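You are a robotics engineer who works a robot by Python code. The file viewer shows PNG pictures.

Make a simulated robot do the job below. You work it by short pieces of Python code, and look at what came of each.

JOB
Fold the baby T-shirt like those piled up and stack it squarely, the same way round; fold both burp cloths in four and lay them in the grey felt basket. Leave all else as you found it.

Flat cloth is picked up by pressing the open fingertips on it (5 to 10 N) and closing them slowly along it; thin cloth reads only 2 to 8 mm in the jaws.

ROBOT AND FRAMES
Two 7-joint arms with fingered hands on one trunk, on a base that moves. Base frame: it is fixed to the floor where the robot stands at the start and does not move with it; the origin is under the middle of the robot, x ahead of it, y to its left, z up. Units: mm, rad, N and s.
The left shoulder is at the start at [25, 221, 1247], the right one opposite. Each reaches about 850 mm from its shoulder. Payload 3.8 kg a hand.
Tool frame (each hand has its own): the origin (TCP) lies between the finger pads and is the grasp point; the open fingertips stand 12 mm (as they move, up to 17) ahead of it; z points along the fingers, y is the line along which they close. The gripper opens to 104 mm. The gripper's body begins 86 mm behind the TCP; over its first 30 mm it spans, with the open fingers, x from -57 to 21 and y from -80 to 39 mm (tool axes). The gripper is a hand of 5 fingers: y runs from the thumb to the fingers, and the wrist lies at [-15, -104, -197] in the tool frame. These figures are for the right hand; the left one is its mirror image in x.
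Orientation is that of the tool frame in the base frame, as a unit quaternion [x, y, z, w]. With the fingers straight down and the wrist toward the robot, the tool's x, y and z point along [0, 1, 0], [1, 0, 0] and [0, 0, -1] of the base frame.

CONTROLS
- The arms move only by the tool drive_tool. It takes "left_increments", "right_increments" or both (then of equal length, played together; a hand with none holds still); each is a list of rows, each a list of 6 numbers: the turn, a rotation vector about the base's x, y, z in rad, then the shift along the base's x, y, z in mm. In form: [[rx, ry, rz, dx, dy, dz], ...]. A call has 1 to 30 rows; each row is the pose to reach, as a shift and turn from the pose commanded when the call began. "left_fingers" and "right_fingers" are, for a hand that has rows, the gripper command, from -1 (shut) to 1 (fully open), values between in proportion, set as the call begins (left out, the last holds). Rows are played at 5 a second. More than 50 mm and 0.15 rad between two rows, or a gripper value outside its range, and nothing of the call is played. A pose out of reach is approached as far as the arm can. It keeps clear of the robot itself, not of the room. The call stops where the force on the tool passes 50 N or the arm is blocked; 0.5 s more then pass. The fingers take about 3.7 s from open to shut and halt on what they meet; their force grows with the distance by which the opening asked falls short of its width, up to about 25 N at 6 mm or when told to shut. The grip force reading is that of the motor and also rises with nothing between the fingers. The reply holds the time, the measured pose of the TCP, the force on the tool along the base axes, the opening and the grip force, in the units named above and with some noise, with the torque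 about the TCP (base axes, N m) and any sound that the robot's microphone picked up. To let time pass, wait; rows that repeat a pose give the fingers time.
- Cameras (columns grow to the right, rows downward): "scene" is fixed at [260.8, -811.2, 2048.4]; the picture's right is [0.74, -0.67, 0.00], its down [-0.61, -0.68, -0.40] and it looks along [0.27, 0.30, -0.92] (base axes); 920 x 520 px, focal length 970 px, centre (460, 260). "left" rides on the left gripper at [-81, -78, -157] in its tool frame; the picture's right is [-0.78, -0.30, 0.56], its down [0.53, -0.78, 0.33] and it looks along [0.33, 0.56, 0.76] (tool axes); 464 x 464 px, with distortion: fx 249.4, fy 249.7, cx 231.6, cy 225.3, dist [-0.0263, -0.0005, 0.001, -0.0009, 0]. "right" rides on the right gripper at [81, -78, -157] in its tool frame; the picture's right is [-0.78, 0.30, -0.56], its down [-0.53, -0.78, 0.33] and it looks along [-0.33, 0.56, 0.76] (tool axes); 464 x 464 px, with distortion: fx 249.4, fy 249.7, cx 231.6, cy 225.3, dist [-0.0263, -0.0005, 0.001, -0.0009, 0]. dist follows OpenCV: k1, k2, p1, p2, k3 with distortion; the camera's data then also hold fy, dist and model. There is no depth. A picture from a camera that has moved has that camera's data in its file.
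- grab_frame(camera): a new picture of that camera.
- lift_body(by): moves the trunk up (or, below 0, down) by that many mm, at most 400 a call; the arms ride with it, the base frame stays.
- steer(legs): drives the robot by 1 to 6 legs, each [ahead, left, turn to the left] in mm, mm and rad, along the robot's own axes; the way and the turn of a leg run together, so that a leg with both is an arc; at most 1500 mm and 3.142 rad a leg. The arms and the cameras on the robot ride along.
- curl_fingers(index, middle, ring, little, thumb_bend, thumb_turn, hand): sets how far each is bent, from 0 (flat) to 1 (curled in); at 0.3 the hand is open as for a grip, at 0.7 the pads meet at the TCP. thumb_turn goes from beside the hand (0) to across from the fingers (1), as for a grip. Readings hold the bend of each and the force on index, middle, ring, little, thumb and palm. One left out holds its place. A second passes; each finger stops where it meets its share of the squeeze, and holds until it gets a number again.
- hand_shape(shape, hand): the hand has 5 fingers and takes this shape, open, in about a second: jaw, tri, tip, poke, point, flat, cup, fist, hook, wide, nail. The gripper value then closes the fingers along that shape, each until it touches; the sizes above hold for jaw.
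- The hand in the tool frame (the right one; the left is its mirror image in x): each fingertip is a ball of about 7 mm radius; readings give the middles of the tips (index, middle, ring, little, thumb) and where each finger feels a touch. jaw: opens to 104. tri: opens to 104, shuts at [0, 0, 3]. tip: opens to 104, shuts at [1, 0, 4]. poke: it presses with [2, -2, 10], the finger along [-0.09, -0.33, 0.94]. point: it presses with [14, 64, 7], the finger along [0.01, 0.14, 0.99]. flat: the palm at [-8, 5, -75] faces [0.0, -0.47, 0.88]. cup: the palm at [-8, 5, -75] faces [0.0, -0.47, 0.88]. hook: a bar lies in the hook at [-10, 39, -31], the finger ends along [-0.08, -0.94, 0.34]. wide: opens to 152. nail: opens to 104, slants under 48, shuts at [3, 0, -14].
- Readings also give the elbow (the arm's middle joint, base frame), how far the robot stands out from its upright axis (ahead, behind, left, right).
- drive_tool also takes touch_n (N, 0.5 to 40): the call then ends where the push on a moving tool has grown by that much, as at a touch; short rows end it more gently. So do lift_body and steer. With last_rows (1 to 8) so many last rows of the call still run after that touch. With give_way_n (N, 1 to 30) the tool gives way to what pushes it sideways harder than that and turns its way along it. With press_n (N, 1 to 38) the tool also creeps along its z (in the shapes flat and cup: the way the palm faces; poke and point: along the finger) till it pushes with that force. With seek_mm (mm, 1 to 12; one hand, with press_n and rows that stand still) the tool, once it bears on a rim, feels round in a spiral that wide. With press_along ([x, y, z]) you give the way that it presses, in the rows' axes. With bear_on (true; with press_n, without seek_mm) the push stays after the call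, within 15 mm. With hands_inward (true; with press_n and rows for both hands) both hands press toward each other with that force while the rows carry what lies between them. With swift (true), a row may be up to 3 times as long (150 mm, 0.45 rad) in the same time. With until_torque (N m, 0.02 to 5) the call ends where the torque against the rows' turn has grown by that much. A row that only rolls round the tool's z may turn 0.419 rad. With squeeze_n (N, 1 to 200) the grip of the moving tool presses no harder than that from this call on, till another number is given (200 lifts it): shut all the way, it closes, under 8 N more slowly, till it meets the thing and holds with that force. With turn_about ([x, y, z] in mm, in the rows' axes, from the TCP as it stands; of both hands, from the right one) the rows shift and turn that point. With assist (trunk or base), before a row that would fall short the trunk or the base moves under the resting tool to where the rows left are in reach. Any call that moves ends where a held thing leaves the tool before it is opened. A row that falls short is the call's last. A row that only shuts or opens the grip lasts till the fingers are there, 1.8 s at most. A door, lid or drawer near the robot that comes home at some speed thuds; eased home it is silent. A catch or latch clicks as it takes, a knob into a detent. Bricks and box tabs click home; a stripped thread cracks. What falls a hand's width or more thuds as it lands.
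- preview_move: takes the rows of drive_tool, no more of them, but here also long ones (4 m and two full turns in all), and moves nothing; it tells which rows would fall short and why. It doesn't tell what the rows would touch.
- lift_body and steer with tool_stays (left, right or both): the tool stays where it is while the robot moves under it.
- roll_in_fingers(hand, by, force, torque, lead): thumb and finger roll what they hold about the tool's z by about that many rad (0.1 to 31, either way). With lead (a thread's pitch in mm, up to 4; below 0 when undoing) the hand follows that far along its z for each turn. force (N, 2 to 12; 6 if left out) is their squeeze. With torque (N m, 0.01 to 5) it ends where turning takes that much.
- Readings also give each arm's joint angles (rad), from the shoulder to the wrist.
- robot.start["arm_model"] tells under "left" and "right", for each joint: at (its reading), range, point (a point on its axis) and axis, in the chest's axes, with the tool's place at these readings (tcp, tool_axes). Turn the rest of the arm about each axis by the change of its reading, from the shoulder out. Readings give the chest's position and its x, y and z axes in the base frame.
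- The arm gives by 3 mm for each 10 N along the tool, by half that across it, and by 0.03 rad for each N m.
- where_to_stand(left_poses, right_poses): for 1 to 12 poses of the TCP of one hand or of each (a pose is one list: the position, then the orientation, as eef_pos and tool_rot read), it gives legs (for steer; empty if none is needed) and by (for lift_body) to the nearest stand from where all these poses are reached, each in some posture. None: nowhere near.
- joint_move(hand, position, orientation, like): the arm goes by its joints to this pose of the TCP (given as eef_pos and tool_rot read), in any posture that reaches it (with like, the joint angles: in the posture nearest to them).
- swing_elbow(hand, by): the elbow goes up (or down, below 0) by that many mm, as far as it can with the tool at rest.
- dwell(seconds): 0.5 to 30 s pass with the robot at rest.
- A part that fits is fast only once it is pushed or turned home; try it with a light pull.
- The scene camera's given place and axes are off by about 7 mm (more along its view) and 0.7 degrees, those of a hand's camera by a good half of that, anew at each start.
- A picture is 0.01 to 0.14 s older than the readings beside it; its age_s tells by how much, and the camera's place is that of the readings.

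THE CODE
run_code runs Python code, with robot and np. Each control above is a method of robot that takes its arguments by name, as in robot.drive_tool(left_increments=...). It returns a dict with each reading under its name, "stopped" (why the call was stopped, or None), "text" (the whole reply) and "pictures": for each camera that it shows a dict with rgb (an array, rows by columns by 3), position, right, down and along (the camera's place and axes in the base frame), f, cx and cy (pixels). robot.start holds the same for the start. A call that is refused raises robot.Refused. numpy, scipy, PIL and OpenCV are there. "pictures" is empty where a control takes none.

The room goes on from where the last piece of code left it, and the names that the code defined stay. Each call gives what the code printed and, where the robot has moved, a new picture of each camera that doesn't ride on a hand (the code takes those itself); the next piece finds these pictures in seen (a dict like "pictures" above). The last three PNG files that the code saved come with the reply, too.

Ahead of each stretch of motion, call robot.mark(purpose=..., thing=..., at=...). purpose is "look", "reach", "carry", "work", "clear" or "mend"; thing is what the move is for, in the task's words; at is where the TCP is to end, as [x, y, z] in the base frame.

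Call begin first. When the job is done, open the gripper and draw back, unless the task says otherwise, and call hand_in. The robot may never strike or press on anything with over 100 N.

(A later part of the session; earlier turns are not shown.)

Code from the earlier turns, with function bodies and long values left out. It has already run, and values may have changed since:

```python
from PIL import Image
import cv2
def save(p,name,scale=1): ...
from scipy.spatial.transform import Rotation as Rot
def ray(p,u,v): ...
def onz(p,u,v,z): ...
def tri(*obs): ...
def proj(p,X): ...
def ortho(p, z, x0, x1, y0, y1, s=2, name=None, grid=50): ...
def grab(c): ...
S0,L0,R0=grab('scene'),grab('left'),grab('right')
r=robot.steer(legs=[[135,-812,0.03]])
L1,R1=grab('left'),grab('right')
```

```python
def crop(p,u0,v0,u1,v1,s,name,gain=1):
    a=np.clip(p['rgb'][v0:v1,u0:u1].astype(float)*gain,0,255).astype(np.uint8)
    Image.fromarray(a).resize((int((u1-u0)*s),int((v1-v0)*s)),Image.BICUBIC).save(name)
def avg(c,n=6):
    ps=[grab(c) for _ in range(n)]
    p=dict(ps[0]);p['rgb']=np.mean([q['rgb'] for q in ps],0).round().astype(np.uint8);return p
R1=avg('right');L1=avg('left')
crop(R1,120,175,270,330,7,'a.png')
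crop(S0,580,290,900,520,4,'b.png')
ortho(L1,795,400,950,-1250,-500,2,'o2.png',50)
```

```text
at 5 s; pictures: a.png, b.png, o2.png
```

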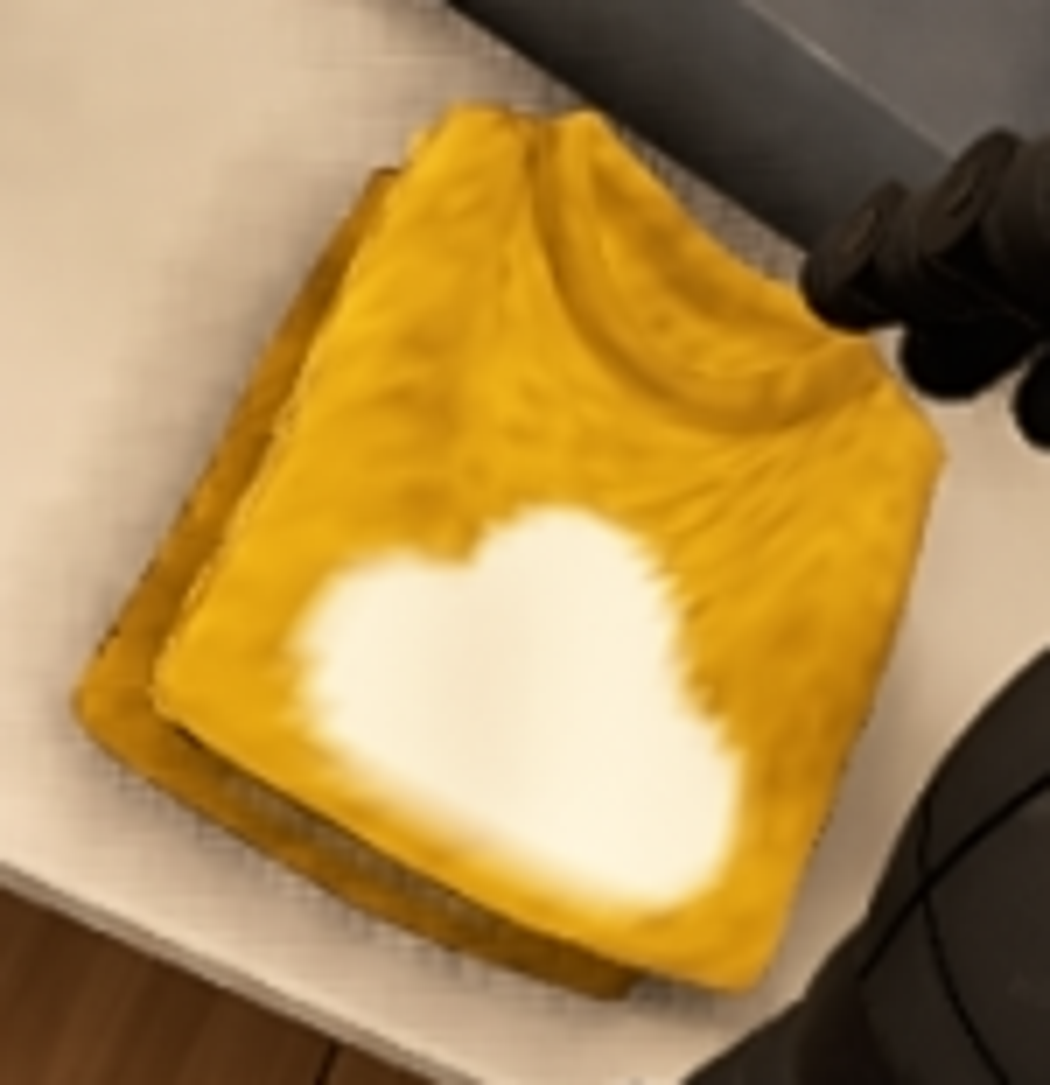

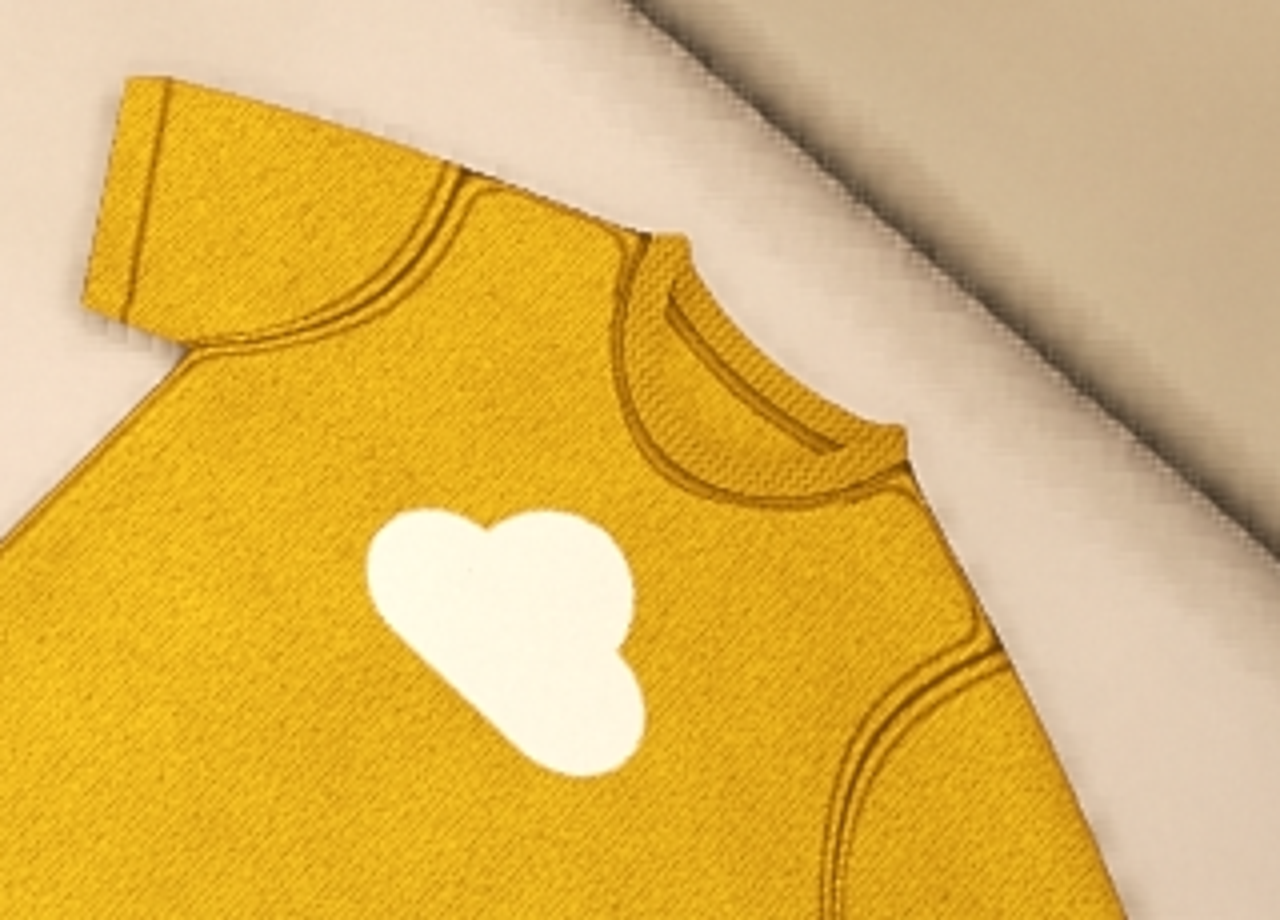

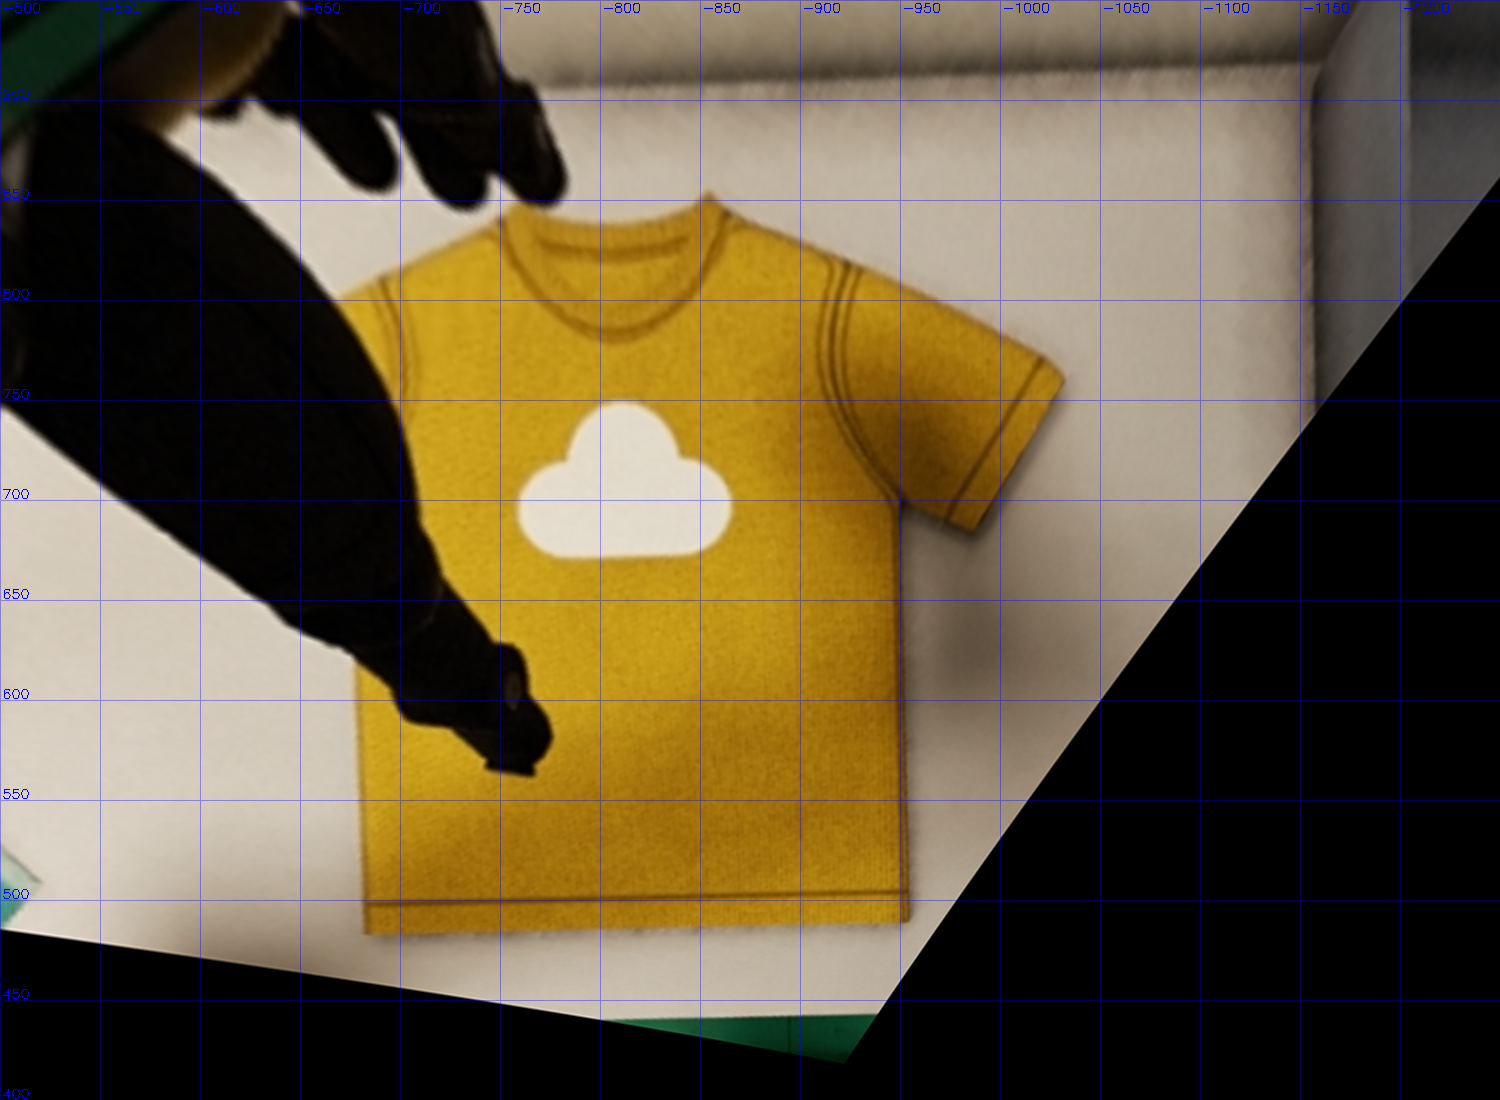

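```python
S1=avg('scene')
views={'S0':S0,'L0':L0,'R0':R0,'L1':L1,'R1':R1,'S1':S1}
def patch(p,x,y,h,z=797,s=2):
    return ortho(p,z,x-h,x+h,y-h,y+h,s,None,0)
def feat(im):
    f=cv2.cvtColor(im,cv2.COLOR_RGB2LAB).astype(np.float32)
    f=cv2.GaussianBlur(f,(0,0),2.0)
    g=sum(cv2.Sobel(f[...,i],cv2.CV_32F,1,0)**2+cv2.Sobel(f[...,i],cv2.CV_32F,0,1)**2 for i in range(3))
    return np.sqrt(np.sqrt(g))
def match(pa,pb,x,y,h=22,w=30,z=797):
    A=feat(patch(pa,x,y,h,z));B=feat(patch(pb,x,y,h+w,z))
    m=cv2.matchTemplate(B,A,cv2.TM_CCOEFF_NORMED);_,sc,_,(c,r)=cv2.minMaxLoc(m)
    return x+w-r/2,y+w-c/2,sc
pts=[('S1',428,88,['L0']),('S1',692,87,[]),('S1',700,-177,['L0','R0']),('S1',431,-177,['L0','R0']),
('S1',865,-247,['L0','R0']),('S1',733,-600,['R0']),('S0',833,-857,['L1','R1']),('S0',476,-688,['L1']),
('S0',705,-788,['L1']),('S0',707,-843,['L1']),('S0',770,-812,['L1']),('S0',803,-926,['L1','R1']),('S0',675,-768,['L1']),('S0',680,-862,['L1']),
('L1',760,-1030,['R1']),('L1',697,-950,['R1']),('S0',495,-524,['R0','L1'])]
obs=[];tiles=[]
for i,(a,x,y,bs) in enumerate(pts):
    if not bs: continue
    o=[(a,*[float(t) for t in proj(views[a],[x,y,797])])]
    row=[patch(views[a],x,y,25)]
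    for b in bs:
        xb,yb,sc=match(views[a],views[b],x,y)
        print(i,a,x,y,b,xb,yb,round(sc,2))
        o.append((b,*[float(t) for t in proj(views[b],[xb,yb,797])]))
        row.append(patch(views[b],xb,yb,25))
    while len(row)<3: row.append(np.zeros_like(row[0]))
    row=[cv2.drawMarker(t[:100,:100].copy(),(50,50),(0,0,255),0,10) for t in row]
    tiles.append(np.vstack(row));obs.append(o)
Image.fromarray(np.hstack(tiles)).save('a.png')
```

```text
0 S1 428 88 L0 441.0 102.5 0.6
2 S1 700 -177 L0 722.5 -171.0 0.9
2 S1 700 -177 R0 705.5 -161.5 0.88
3 S1 431 -177 L0 441.5 -169.5 0.92
3 S1 431 -177 R0 433.0 -162.0 0.85
4 S1 865 -247 L0 895.0 -243.5 0.66
4 S1 865 -247 R0 867.5 -231.0 0.73
5 S1 733 -600 R0 742.5 -593.5 0.76
6 S0 833 -857 L1 850.0 -855.0 0.89
6 S0 833 -857 R1 833.0 -847.0 0.87
7 S0 476 -688 L1 484.5 -683.5 0.81
8 S0 705 -788 L1 718.0 -784.5 0.93
9 S0 707 -843 L1 719.0 -840.0 0.94
10 S0 770 -812 L1 785.0 -808.5 0.69
11 S0 803 -926 L1 819.0 -925.5 0.93
11 S0 803 -926 R1 804.0 -915.0 0.91
12 S0 675 -768 L1 686.5 -763.5 0.91
13 S0 680 -862 L1 691.0 -859.5 0.95
14 L1 760 -1030 R1 748.0 -1017.0 0.87
15 L1 697 -950 R1 686.5 -939.5 0.83
16 S0 495 -524 R0 498.5 -514.0 0.95
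16 S0 495 -524 L1 507.5 -521.5 0.78
at 5 s; pictures: a.png
```

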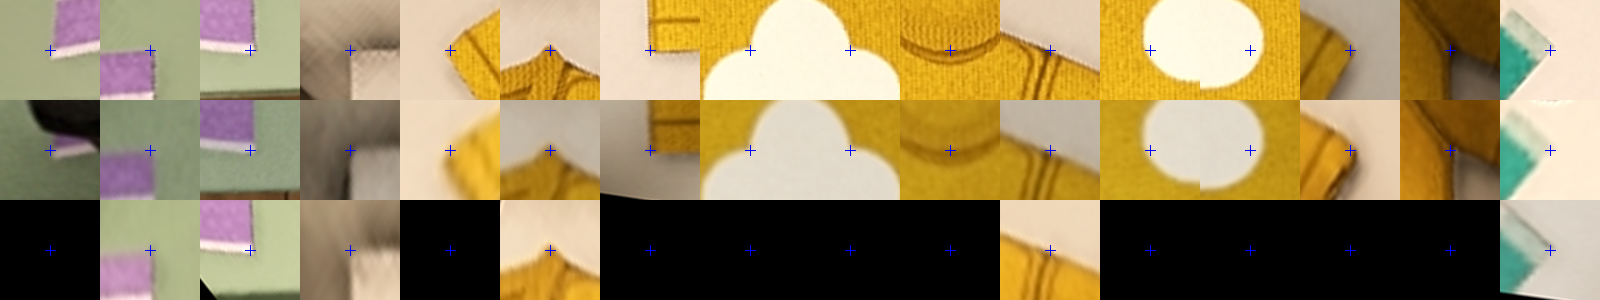

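```python
from scipy.optimize import least_squares
def axes(p): return np.array([p['right'],p['down'],p['along']]).T
def corr(p,c):
    A=axes(p);q=dict(p)
    q['position']=np.array(p['position'])+A@c[:3]
    B=A@Rot.from_rotvec(c[3:6]).as_matrix()
    q['right'],q['down'],q['along']=B[:,0],B[:,1],B[:,2]
    return q
def unpack(v):
    C={'S':v[0:6],'L':v[6:12],'R':v[12:18]}
    E={'L0':v[18:24],'R0':v[24:30],'L1':v[30:36],'R1':v[36:42]}
    return C,E,v[42:44],v[44:].reshape(-1,2)
green=[0,1,2]
def res(v):
    C,E,z,P=unpack(v);r=[]
    V={k:corr(p,C[k[0]]+(E[k] if k in E else 0)) for k,p in views.items()}
    for i,o in enumerate(obs):
        X=[*P[i],z[0] if i in green else z[1]+(0 if i==3 else 3)]
        for k,u,w in o:
            a,b=proj(V[k],X);r+=[(a-u)/0.7,(b-w)/0.7]
    r+=list(C['S']/np.array([4,4,8,.007,.007,.007]))
    for k in 'LR': r+=list(C[k]/np.array([2.5,2.5,4,.004,.004,.004]))
    for k in E: r+=list(E[k]/np.array([2,2,2,.003,.003,.003]))
    return np.array(r,float)
P0=np.array([onz(views[o[0][0]],o[0][1],o[0][2],797)[:2] for o in obs])
s=least_squares(res,np.r_[np.zeros(42),797,797,P0.ravel()],x_scale='jac')
C,E,z,P=unpack(s.x);np.set_printoptions(precision=4,suppress=True)
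print(C,E,z,s.cost,sep='\n');print((P-P0).round(1).T)
cov=np.linalg.inv(s.jac.T@s.jac);print(np.sqrt(np.diag(cov))[42:48])
def tips(r,h):
    Rm=Rot.from_quat(r[h+'_tool_rot']).as_matrix()
    return np.array(r[h+'_eef_pos'])+np.array(r[h+'_fingertips'])@Rm.T
def drawpts(p,Xs,s=3):
    im=cv2.resize(p['rgb'],None,fx=s,fy=s,interpolation=cv2.INTER_CUBIC)
    for X in Xs:
        u,v=proj(p,X);d=(np.array(X)-p['position'])@p['along']
        cv2.circle(im,(int((u+.5)*s),int((v+.5)*s)),int(7*p['f']/d*s),(0,255,255),1)
    return im
st=robot.start
im=drawpts(corr(S0,C['S']),list(tips(st,'left'))+list(tips(st,'right')),4)
Image.fromarray(np.hstack([im[100:550,500:1050],im[1200:1650,1000:1450]])).save('a.png')
a=drawpts(corr(L0,C['L']),tips(st,'left'),4)[650:1550,600:1250];b=drawpts(corr(R0,C['R']),tips(st,'right'),4)[650:1550,650:1300]
Image.fromarray(np.clip(np.hstack([a,b])*1.5,0,255).astype(np.uint8)).save('b.png')
```

```text
{'S': array([-0.9861, -0.7875, -5.2211,  0.0081, -0.0009,  0.0029]), 'L': array([ 0.3478,  2.1968,  2.1797, -0.0095, -0.0018,  0.0042]), 'R': array([ 2.1809, -0.7396,  1.5425,  0.0011,  0.0007,  0.0033])}
{'L0': array([ 1.1962,  0.7754,  1.0744, -0.0022,  0.0009,  0.0006]), 'R0': array([ 0.4396, -0.4454,  0.5997, -0.0001, -0.0002,  0.0009]), 'L1': array([-0.9736,  0.6305, -0.5295, -0.0031, -0.0019,  0.0018]), 'R1': array([ 0.9562, -0.028 , -0.2141,  0.0007,  0.0006,  0.001 ])}
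[800.1918 797.9697]
12.887225260271496
[[ 6.6  7.9  5.2  9.9  5.6  4.6  3.4  4.4  3.9  4.6  4.2  4.1  3.6 -9.6
  -7.8  5.3]
 [14.9 12.2 12.3 12.6  8.2  7.3  8.7  8.   8.   7.9  7.5  8.3  7.9  9.3
   7.   8.9]]
[3.4887 3.1442 3.1235 3.8665 3.3781 3.0515]
at 5 s; pictures: a.png, b.png
```

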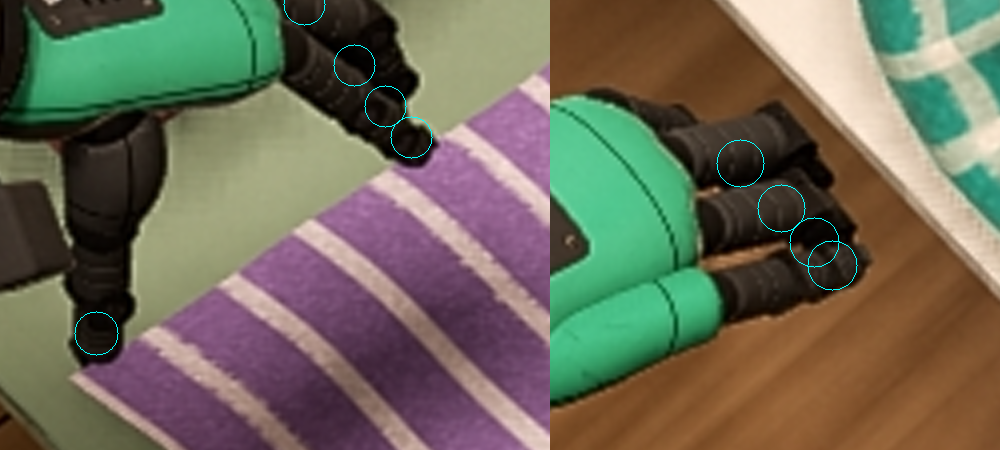

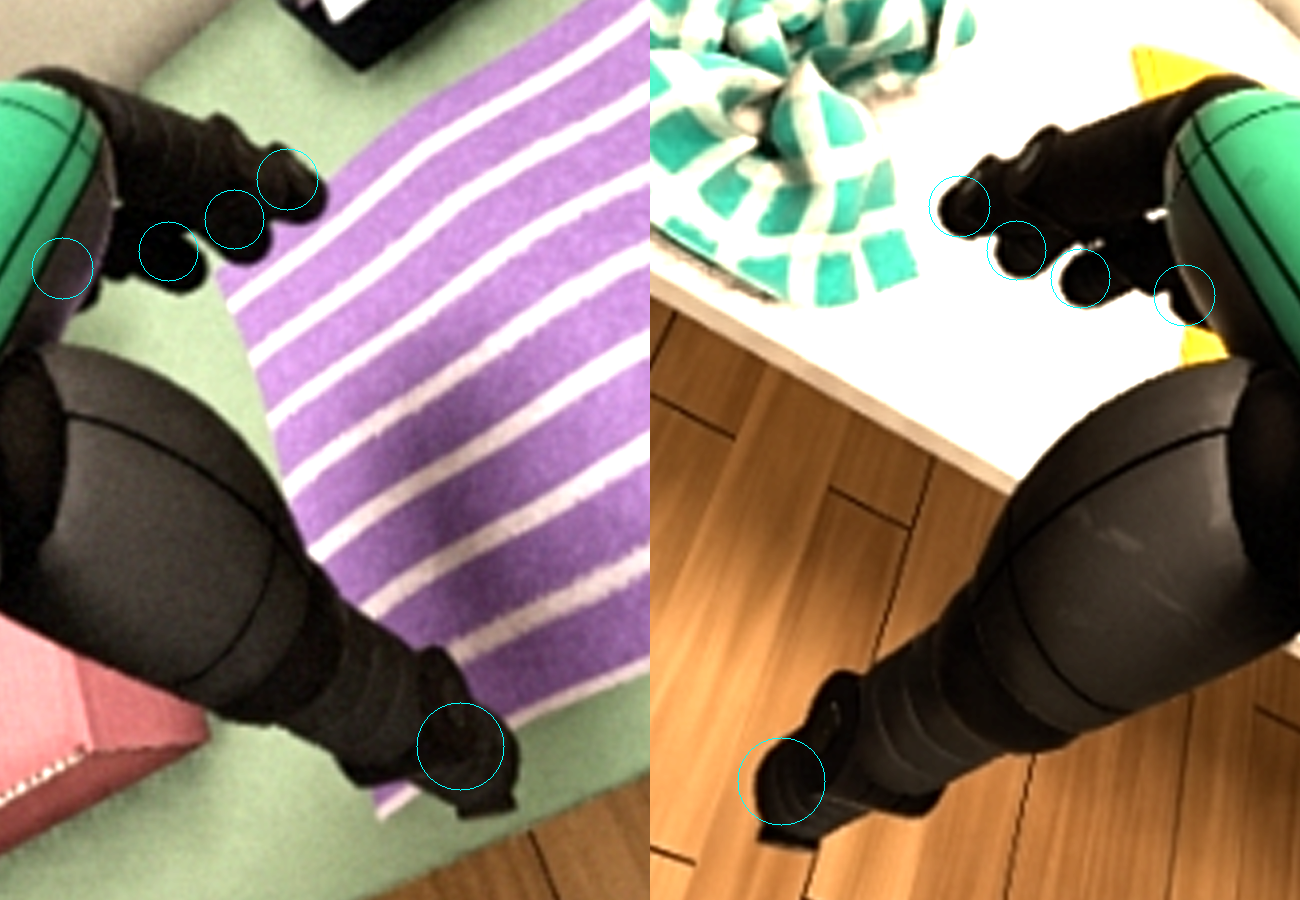

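```python
tl,tr=tips(st,'left'),tips(st,'right')
tipobs=[]
for k,T,ds in [('L0',tl,[(11,13),(9,15),(12,12)]),('R0',tr,[(7,2),(5,0),(6,1)])]:
    q=corr(views[k],C[k[0]])
    for X,d in zip(T[:3],ds):
        u,v=proj(q,X);tipobs.append((k,X,u+d[0]/4,v+d[1]/4,1.3))
q=corr(S0,C['S'])
for X,d in [(tl[4],(2,7)),(tl[0],(4,5))]:
    u,v=proj(q,X);tipobs.append(('S0',X,u+d[0]/4,v+d[1]/4,2.5))
def res2(v):
    C,E,z,P=unpack(v);r=[]
    for k,X,u,w,sg in tipobs:
        a,b=proj(corr(views[k],C[k[0]]),X);r+=[(a-u)/sg,(b-w)/sg]
    return np.r_[res(v),r]
s=least_squares(res2,s.x,x_scale='jac');C,E,z,P=unpack(s.x);print(C,z,s.cost)
CAL={'scene':C['S'].copy(),'left':C['L'].copy(),'right':C['R'].copy()}
def cam(c,n=1): return corr(avg(c,n),CAL[c])
ZT=799
Sc=corr(S0,CAL['scene']);Lc=corr(L1,CAL['left']+E['L1']);Rc=corr(R1,CAL['right']+E['R1'])
a=ortho(Sc,ZT+3,400,950,-1100,-500,2,None,50);b=ortho(Lc,ZT+3,400,950,-1100,-500,2,None,50)
m=a.sum(2)<200;a[m]=b[m];Image.fromarray(a).save('a.png')
ortho(Rc,ZT+48,400,950,-1500,-1050,2,'b.png',50)
ortho(Rc,ZT,400,950,-1500,-1050,2,'c.png',50)
print('basket rim corner',tri((Lc,387,36),(Rc,220,85)))
```

```text
{'S': array([-1.336 , -1.1884, -6.7234,  0.0091, -0.0004,  0.003 ]), 'L': array([-1.6138, -0.357 ,  1.6324, -0.0094, -0.0026,  0.0047]), 'R': array([ 0.9826, -0.9243,  1.5372,  0.002 ,  0.001 ,  0.0047])} [801.6071 799.1776] 15.544691861140047
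basket rim corner (array([  891.9, -1145.3,   869.8]), [1.1, 1.1])
at 5 s; pictures: a.png, b.png, c.png
```

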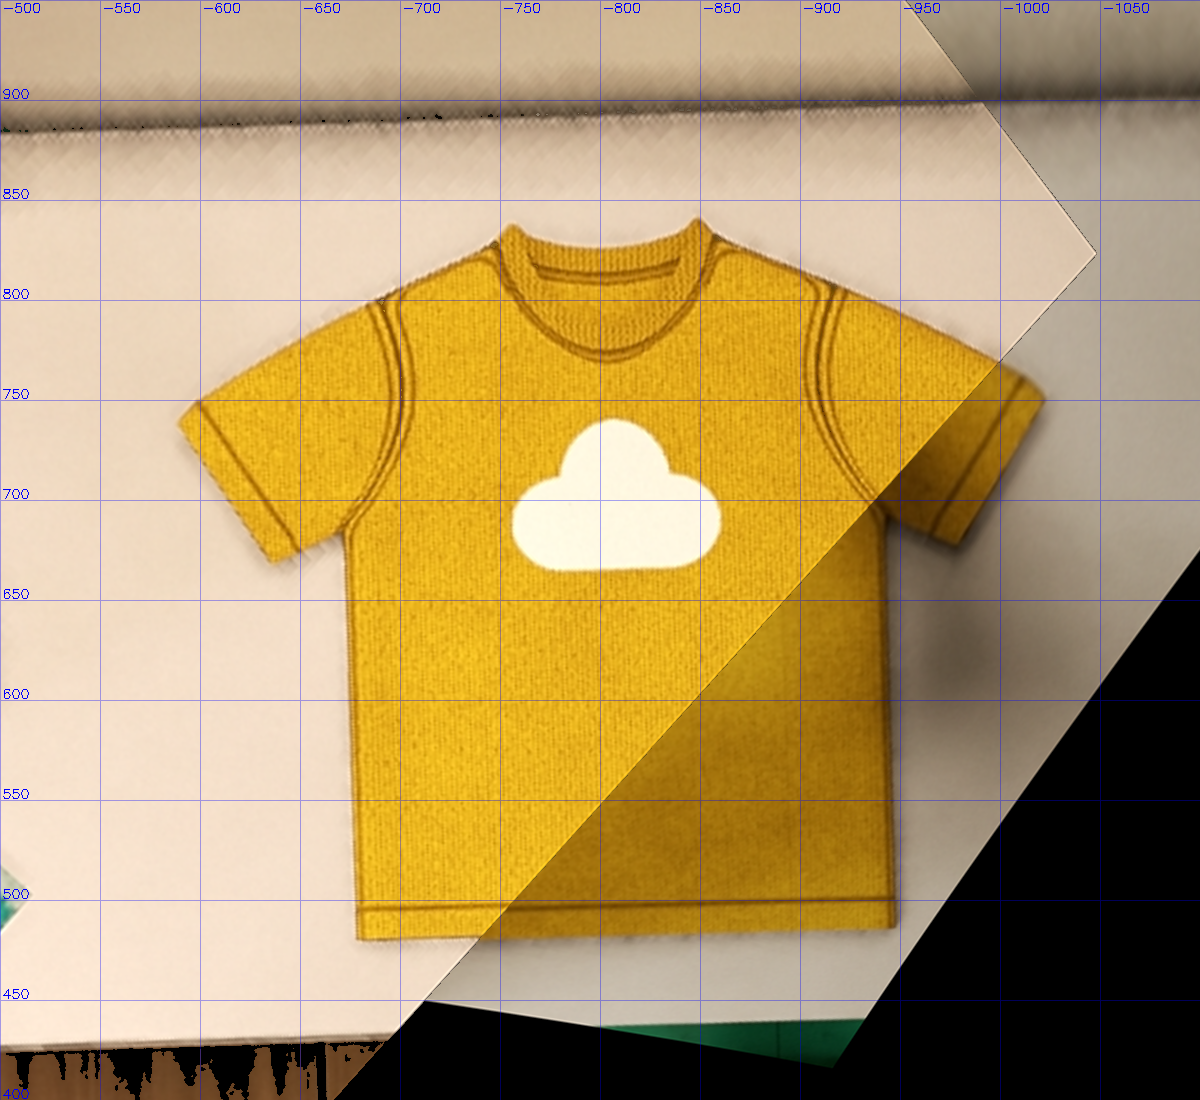

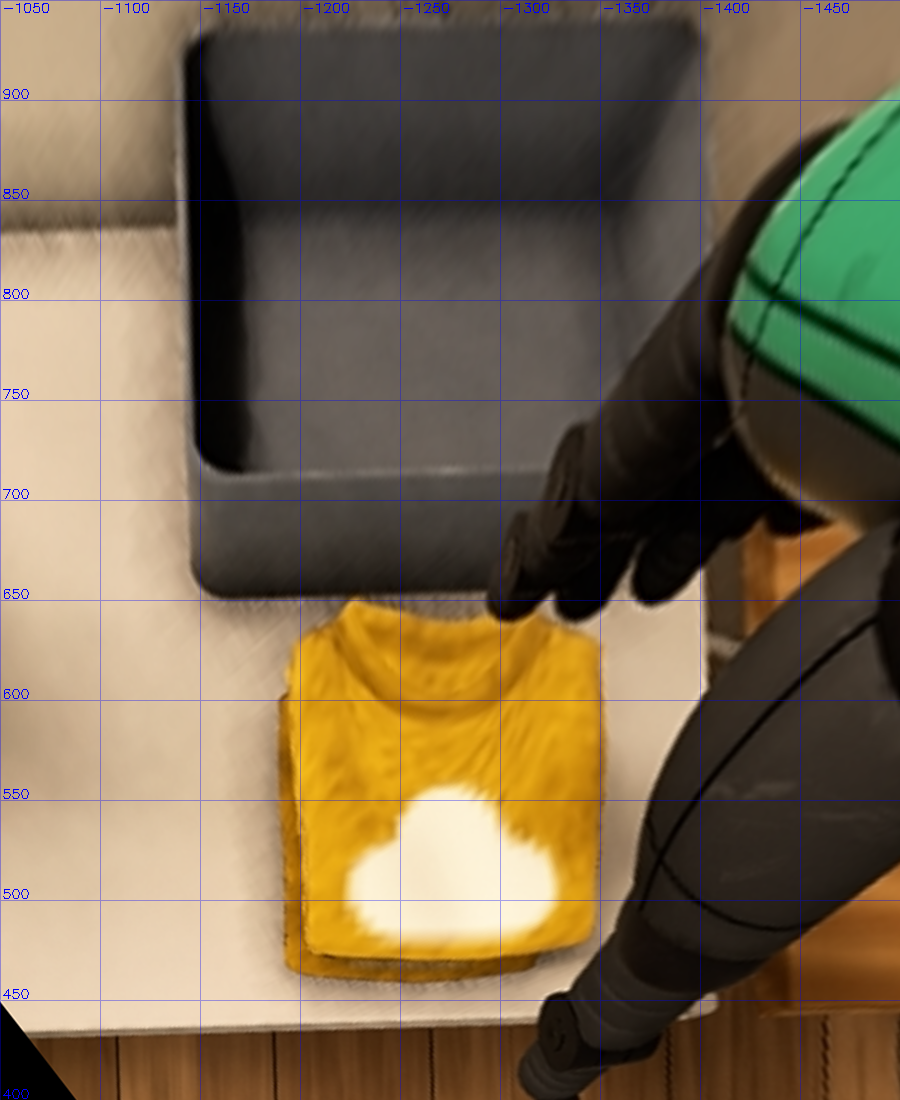

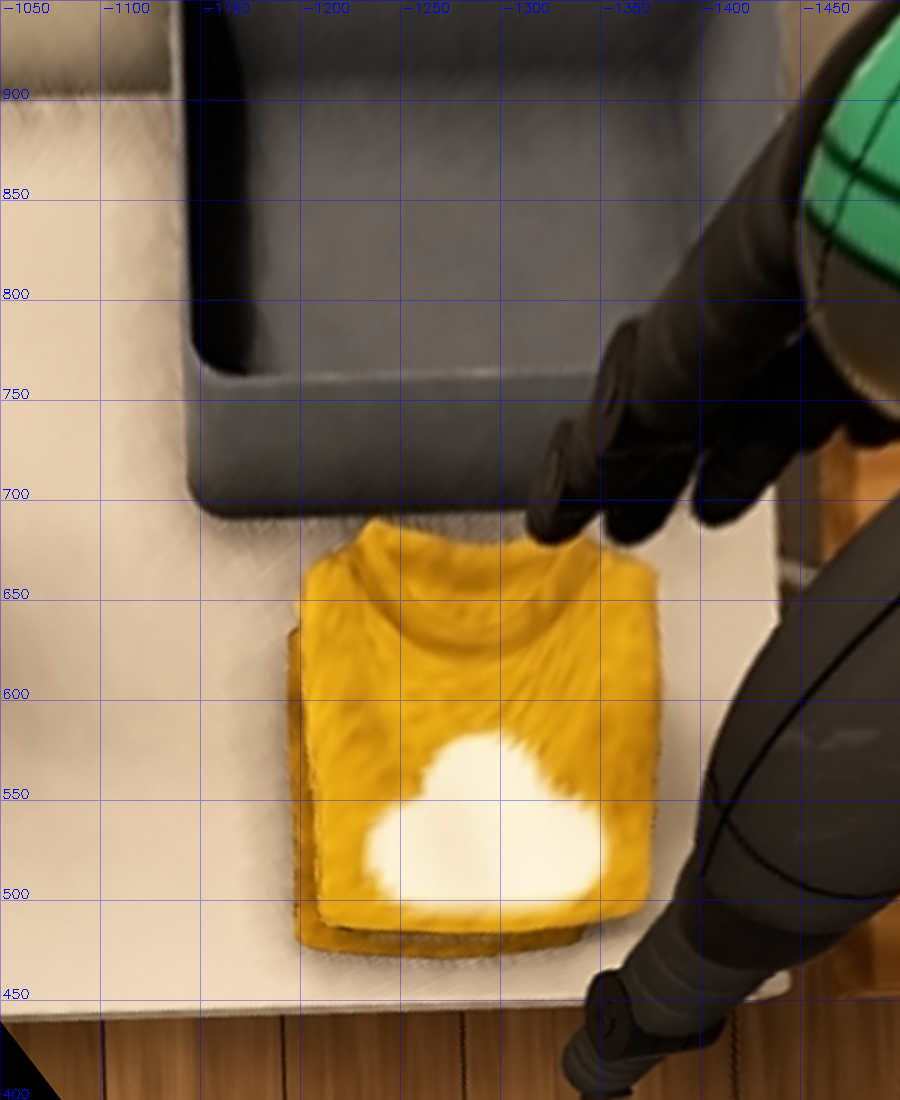

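```python
AM=robot.start['arm_model']
def fk(h,q):
    m=AM[h];T=np.eye(4);pts=[];axs=[]
    for i in range(7):
        a=np.array(m['axis'][i]);a=a/np.linalg.norm(a);p=np.array(m['point'][i])
        pts.append(T[:3,:3]@p+T[:3,3]);axs.append(T[:3,:3]@a)
        Rm=Rot.from_rotvec(a*(q[i]-m['at'][i])).as_matrix();U=np.eye(4);U[:3,:3]=Rm;U[:3,3]=p-Rm@p;T=T@U
    return T[:3,:3]@np.array(m['tcp'])+T[:3,3],T[:3,:3]@np.array(m['tool_axes']).T,np.array(pts),np.array(axs)
ST=dict(r)
def chest(s=None):
    s=s or ST;return np.array(s['chest position']),np.array(s['chest axes']).T
def ik(h,pos,R,q0,ch=None,w=0.6):
    cp,cR=ch or chest();p=cR.T@(np.array(pos)-cp);Rm=cR.T@R.as_matrix()
    lo,hi=np.array(AM[h]['range']).T;mid=(lo+hi)/2;half=(hi-lo)/2
    def f(q):
        a,b,_,_=fk(h,q)
        return np.r_[a-p,200*Rot.from_matrix(b@Rm.T).as_rotvec(),w*((q-mid)/half)**3*3,w*(q-q0)]
    s=least_squares(f,np.clip(q0,lo+.02,hi-.02),bounds=(lo+.01,hi-.01),max_nfev=60)
    return s.x,np.linalg.norm(s.fun[:6]),(cp+cR@fk(h,s.x)[2][3]).round()
RD=Rot.from_matrix(np.array([[0,1,0],[1,0,0],[0,0,-1]]).T)
def ori(yaw=0,pitch=0,roll=0):
    # degrees. pitch>0: fingers point ahead (hand's own heading); roll>0: fingers point to the hand's left
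    return Rot.from_euler('ZYX',[yaw,-pitch,roll],degrees=True)*RD
def pose(h): return np.array(ST[h+'_eef_pos'],float),Rot.from_quat(ST[h+'_tool_rot'])
for h,sg in(('left',1),('right',-1)):
    print(h,chest()[0]+chest()[1]@fk(h,ST[h+'_joint angles'])[0],ST[h+'_eef_pos'])
    for dz,dx in((0,0),(-80,20)):
        cp,cR=chest();ch=(cp+[dx,0,dz],cR)
        q=np.array([0.3,0.7,-0.7*sg,1.6,0,0,0])
        for P_,o in [((500,115,830),(30,0)),((480,115,1000),(30,0)),((480,115,1165),(30,0)),((480,115,1165),(30,25)),((660,115,1000),(30,0)),((835,115,820),(30,0))]:
            q,e,el=ik(h,[P_[0],-812+sg*P_[1],P_[2]],ori(-sg*o[0],o[1]),q,ch)
            print(dz,P_,o,q.round(2),round(e,1),el)
```

```text
left [ 616.3246 -862.4079 1027.3088] [615.4, -862.8, 1026.2]
0 (500, 115, 830) (30, 0) [ 0.17  0.88 -0.76  2.19  0.41 -0.98  0.48] 0.0 [ 202. -383. 1049.]
0 (480, 115, 1000) (30, 0) [ 0.85  1.16 -0.99  2.5   0.88 -1.22  0.73] 7.0 [ 268. -336. 1161.]
0 (480, 115, 1165) (30, 0) [ 1.55  1.15 -1.04  2.46  1.47 -1.42  0.78] 0.0 [ 300. -337. 1252.]
0 (480, 115, 1165) (30, 25) [ 2.18  1.41 -1.78  2.5   1.44 -0.87  0.65] 50.4 [ 224. -311. 1282.]
0 (660, 115, 1000) (30, 0) [ 1.51  0.89 -1.58  1.85  1.16 -0.92  0.54] 0.0 [ 363. -383. 1224.]
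0 (835, 115, 820) (30, 0) [ 1.21  0.03 -1.29  0.2   1.59 -0.61 -0.59] 9.4 [ 434. -612. 1139.]
-80 (500, 115, 830) (30, 0) [ 0.29  1.03 -0.76  2.42  0.53 -1.14  0.6 ] 0.0 [ 239. -355. 1009.]
-80 (480, 115, 1000) (30, 0) [ 1.46  1.19 -1.26  2.5   1.3  -1.28  0.78] 21.9 [ 310. -332. 1155.]
-80 (480, 115, 1165) (30, 0) [ 1.96  1.12 -1.16  2.36  1.75 -1.49  0.78] 0.0 [ 316. -342. 1228.]
-80 (480, 115, 1165) (30, 25) [ 2.3   1.38 -1.53  2.5   1.66 -1.08  0.72] 34.3 [ 241. -314. 1221.]
-80 (660, 115, 1000) (30, 0) [ 1.66  0.94 -1.53  1.95  1.3  -1.06  0.54] 0.0 [ 373. -374. 1177.]
-80 (835, 115, 820) (30, 0) [ 1.26  0.35 -1.32  0.83  1.31 -0.79 -0.11] 0.0 [ 448. -518. 1073.]
right [  453.4166 -1234.9308  1019.4445] [453.2, -1235.3, 1019.2]
0 (500, 115, 830) (30, 0) [-0.1   0.62 -0.46  2.2   0.34 -1.1   0.21] 0.0 [  160. -1197.  1001.]
0 (480, 115, 1000) (30, 0) [ 0.38  0.88 -0.52  2.5   0.76 -1.49  0.54] 10.8 [  260. -1252.  1069.]
0 (480, 115, 1165) (30, 0) [ 1.39  1.1  -0.87  2.48  1.42 -1.52  0.81] 0.0 [  325. -1286.  1232.]
0 (480, 115, 1165) (30, 25) [ 0.75  0.96 -0.26  2.5   1.21 -1.45  0.56] 55.1 [  305. -1271.  1133.]
0 (660, 115, 1000) (30, 0) [ 0.93  0.78 -0.88  1.88  0.92 -1.25  0.37] 0.0 [  356. -1223.  1119.]
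0 (835, 115, 820) (30, 0) [ 1.18  0.03 -0.94  0.2   1.24 -0.65 -0.58] 4.9 [  440. -1017.  1138.]
-80 (500, 115, 830) (30, 0) [ 0.01  0.8  -0.48  2.44  0.45 -1.27  0.4 ] 0.0 [  210. -1237.   953.]
-80 (480, 115, 1000) (30, 0) [ 0.85  0.95 -0.63  2.5   1.14 -1.63  0.71] 25.4 [  340. -1263.  1056.]
-80 (480, 115, 1165) (30, 0) [ 1.81  1.08 -0.99  2.37  1.7  -1.58  0.84] 0.0 [  346. -1281.  1213.]
-80 (480, 115, 1165) (30, 25) [ 1.31  1.13 -0.48  2.5   1.48 -1.46  0.77] 37.9 [  332. -1293.  1150.]
-80 (660, 115, 1000) (30, 0) [ 1.29  0.9  -1.1   1.97  1.15 -1.27  0.51] 0.0 [  387. -1248.  1114.]
-80 (835, 115, 820) (30, 0) [ 1.17  0.37 -1.14  0.89  1.14 -0.85 -0.08] 0.0 [  449. -1115.  1056.]
at 5 s; pictures: none, as the robot has not moved
```

```python
from scipy.interpolate import PchipInterpolator as PC
def gv(w): return float(np.clip(2*w/104-1,-1,1))
def mkrows(W,v=35,wr=0.11,n=None,ease=True):
    # W: {hand:[(pos,Rot or None),...]} same count for each hand
    K={}
    for h,wp in W.items():
        p0,R0=pose(h);P=[np.zeros(3)];V=[np.zeros(3)];Rl=R0
        for p,R in wp:
            R=Rl if R is None else R;Rl=R
            P.append(np.array(p,float)-p0);V.append((R*R0.inv()).as_rotvec())
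        K[h]=np.hstack([np.array(V),np.array(P)])
    dt=np.max([np.maximum(np.linalg.norm(np.diff(k[:,3:],axis=0),axis=1)/v,np.linalg.norm(np.diff(k[:,:3],axis=0),axis=1)/wr) for k in K.values()],0)+1e-3
    t=np.r_[0,np.cumsum(dt)]
    N=n or max(1,int(np.ceil(t[-1]*(1.15 if ease else 1))))
    while True:
        s=np.arange(1,N+1)/N
        if ease: s=s-0.6*np.sin(2*np.pi*s)/(2*np.pi)*0.5
        out={h:PC(t,k)(s*t[-1]) for h,k in K.items()}
        ok=True
        for o in out.values():
            o0=np.vstack([np.zeros(6),o]);Rr=Rot.from_rotvec(o0[:,:3])
            if np.linalg.norm(np.diff(o0[:,3:],axis=0),axis=1).max()>49 or (Rr[1:]*Rr[:-1].inv()).magnitude().max()>0.147: ok=False
        if ok: break
        N+=1
    return {h+'_increments':o.round(4).tolist() for h,o in out.items()}
def brief(r,hs=('left','right')):
    print('t',r['time'],'stopped:',r['stopped'])
    for h in hs:
        e=(Rot.from_quat(r[h+'_tool_rot'])*RD.inv()).as_euler('ZYX',degrees=True)*[1,-1,1]
        print(' ',h,r[h+'_eef_pos'],'ypr',e.round(0),'F',r[h+'_ft_force'],'w',r[h+'_width'],'g',r[h+'_grasp_force'],'ff',r[h+'_finger forces'],'q',np.round(r[h+'_joint angles'],2).tolist(),'el',r[h+'_elbow'])
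    known=('left_','right_','time','trunk','robot x','stands','chest')
    ex=[l for l in r['text'].split('\n') if not l.startswith(known)]
    if ex: print('  ',' | '.join(ex))
def upd(r,show=True):
    global ST
    ST=dict(r)
    if show: brief(r)
    return r
def go(L=None,R=None,v=35,wr=0.11,n=None,ease=True,lw=None,rw=None,hold=0,show=True,**kw):
    W={h:w for h,w in(('left',L),('right',R)) if w}
    rows=mkrows(W,v,wr,n,ease)
    for k in rows: rows[k]+= [rows[k][-1]]*hold
    N=len(next(iter(rows.values())));assert N<=30,N
    if lw is not None: kw['left_fingers']=gv(lw)
    if rw is not None: kw['right_fingers']=gv(rw)
    return upd(robot.drive_tool(**rows,**kw),show)
def pv(L=None,R=None):
    kw={}
    for h,w in(('left',L),('right',R)):
        if w:
            p0,R0=pose(h);kw[h+'_increments']=[np.r_[(Rr*R0.inv()).as_rotvec(),np.array(p)-p0].round(4).tolist() for p,Rr in w]
    print(robot.preview_move(**kw)['text'])
TH=0.026;U=np.array([np.cos(TH),np.sin(TH),0]);V=np.array([-np.sin(TH),np.cos(TH),0]);Z=np.array([0,0,1.])
O=np.array([483.5,-812.5,0])
def T(a,b,z): return O+a*U+b*V+z*Z
def sym(lst):
    return dict(L=[(T(a,b,z),ori(1.5-y,p)) for a,b,z,y,p in lst],R=[(T(a,-b,z),ori(1.5+y,p)) for a,b,z,y,p in lst])
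pv(**sym([(25,110,900,35,0),(25,110,815,35,0),(50,108,900,35,0),(60,108,1000,35,0),(30,108,1100,35,0),(-10,108,1165,35,0),(60,108,1080,35,0),(200,108,950,35,0),(300,108,860,35,0),(350,108,820,35,0)]))
```

```text
left hand would fall short: row 10 (row 10: the arm is stretched; short by 12.0 mm and 0.0 rad; the last pose is in reach with the trunk moved by -100.0 mm; with assist the robot looks for a place from which the rows are in reach)
right hand would fall short: row 10 (row 10: the arm is stretched; short by 16.0 mm and 0.0 rad; the last pose is in reach with the trunk moved by -150.0 mm; with assist the robot looks for a place from which the rows are in reach)
left fingertips at the last pose, as now bent (base frame): [[876.0, -733.0, 817.0], [886.0, -719.0, 816.0], [896.0, -706.0, 820.0], [902.0, -692.0, 839.0], [782.0, -663.0, 818.0]]
right fingertips at the last pose, as now bent (base frame): [[879.0, -873.0, 817.0], [890.0, -886.0, 816.0], [900.0, -899.0, 820.0], [908.0, -913.0, 839.0], [789.0, -947.0, 818.0]]
at 5 s; pictures: scene
```

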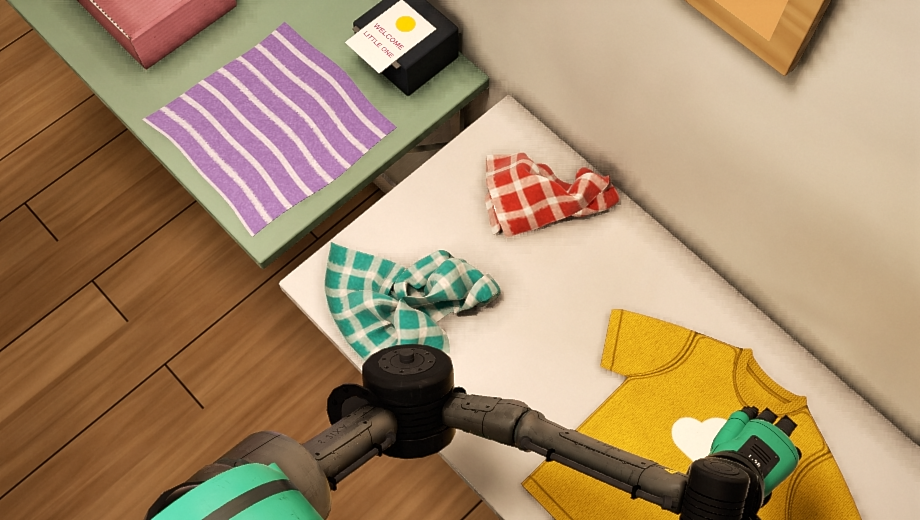

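```python
robot.mark(purpose="reach",thing="baby T-shirt hem corners",at=T(24,111,815).round().tolist())
upd(robot.lift_body(by=-85))
W=sym([(24,111,850,35,0)])
pv(**W)
r=go(**W,lw=32,rw=32,v=28)
def look(h,name,s=2,z=None,box=None,gain=1):
    p=cam(h,2);im=drawpts(p,tips(ST,h),s)
    Image.fromarray(np.clip(im*float(gain),0,255).astype(np.uint8)).save(name);return p
Lp=look('left','left.png');Rp=look('right','right.png')
print(r['left_fingertips'],r['right_fingertips'],r['chest position'])
a=ortho(Lp,802,430,600,-780,-610,4,None,25);b=ortho(Rp,802,430,600,-1020,-850,4,None,25);Image.fromarray(np.hstack([a,b])).save('a.png')
```

```text
t 6.8 stopped: None
  left [615.2, -863.5, 942.1] ypr [ 1.  0. -0.] F [0.1, 0.0, -0.4] w 103.5 g 0.1 ff [0.0, 0.1, 0.1, 0.0, 0.0, 0.0] q [0.78, -0.03, -0.8, 1.89, -0.01, -1.91, 0.8] el [378.1, -622.9, 940.2]
  right [453.1, -1235.5, 935.5] ypr [ 1. -0.  0.] F [0.3, 0.0, -0.6] w 103.7 g 0.0 ff [0.0, 0.0, 0.0, 0.1, 0.1, 0.0] q [0.45, 2.56, -1.01, 2.45, -0.04, 0.05, 2.07] el [137.0, -1219.9, 1382.2]
right hand would fall short: row 1 (row 1: joint 4 at its end (1 is at the shoulder); short by 283.0 mm and 0.524 rad; another posture of the arm reaches the last pose; with assist the robot looks for a place from which the rows are in reach)
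left fingertips at the last pose, as now bent (base frame): [[550.0, -738.0, 847.0], [560.0, -724.0, 846.0], [570.0, -710.0, 850.0], [576.0, -696.0, 869.0], [456.0, -668.0, 847.0]]
right fingertips at the last pose, as now bent (base frame): [[554.0, -884.0, 846.0], [565.0, -897.0, 845.0], [575.0, -911.0, 849.0], [582.0, -924.0, 868.0], [463.0, -958.0, 847.0]]
t 7.9 stopped: None
  left [596.2, -835.7, 925.8] ypr [-5.  0. -0.] F [0.0, -0.1, -0.1] w 44.7 g 0.1 ff [0.0, 0.1, 0.0, 0.0, 0.0, 0.0] q [0.78, 0.17, -0.85, 2.03, 0.16, -1.85, 0.83] el [375.0, -565.1, 938.1]
  right [462.0, -1192.6, 921.9] ypr [ 6. -0.  0.] F [0.0, 0.1, 0.3] w 45.5 g 0.0 ff [0.0, 0.1, 0.1, 0.0, 0.1, 0.1] q [0.37, 2.52, -0.9, 2.51, -0.06, -0.04, 2.09] el [159.0, -1228.1, 1380.0]
   right hand out of reach, approached as far as the arm can: row 3 (row 3: joint 4 at its end (1 is at the shoulder); short by 10.0 mm and 0.017 rad) | left joints allow a turn about the tool's z of: [4.014, -0.349] | right joints allow a turn about the tool's z of: [0.0, -2.618]
[[-6.8, 27.9, 3.9], [10.7, 28.1, 3.9], [26.3, 28.7, 0.4], [43.0, 30.6, -12.0], [0.4, -29.5, 3.4]] [[5.8, 28.4, 4.7], [-10.6, 27.6, 3.8], [-26.6, 27.6, -0.4], [-41.8, 31.0, -11.7], [-0.6, -29.9, 3.2]] [147.8, -817.6, 1162.9]
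at 8 s; pictures: scene, left.png, right.png, a.png
```

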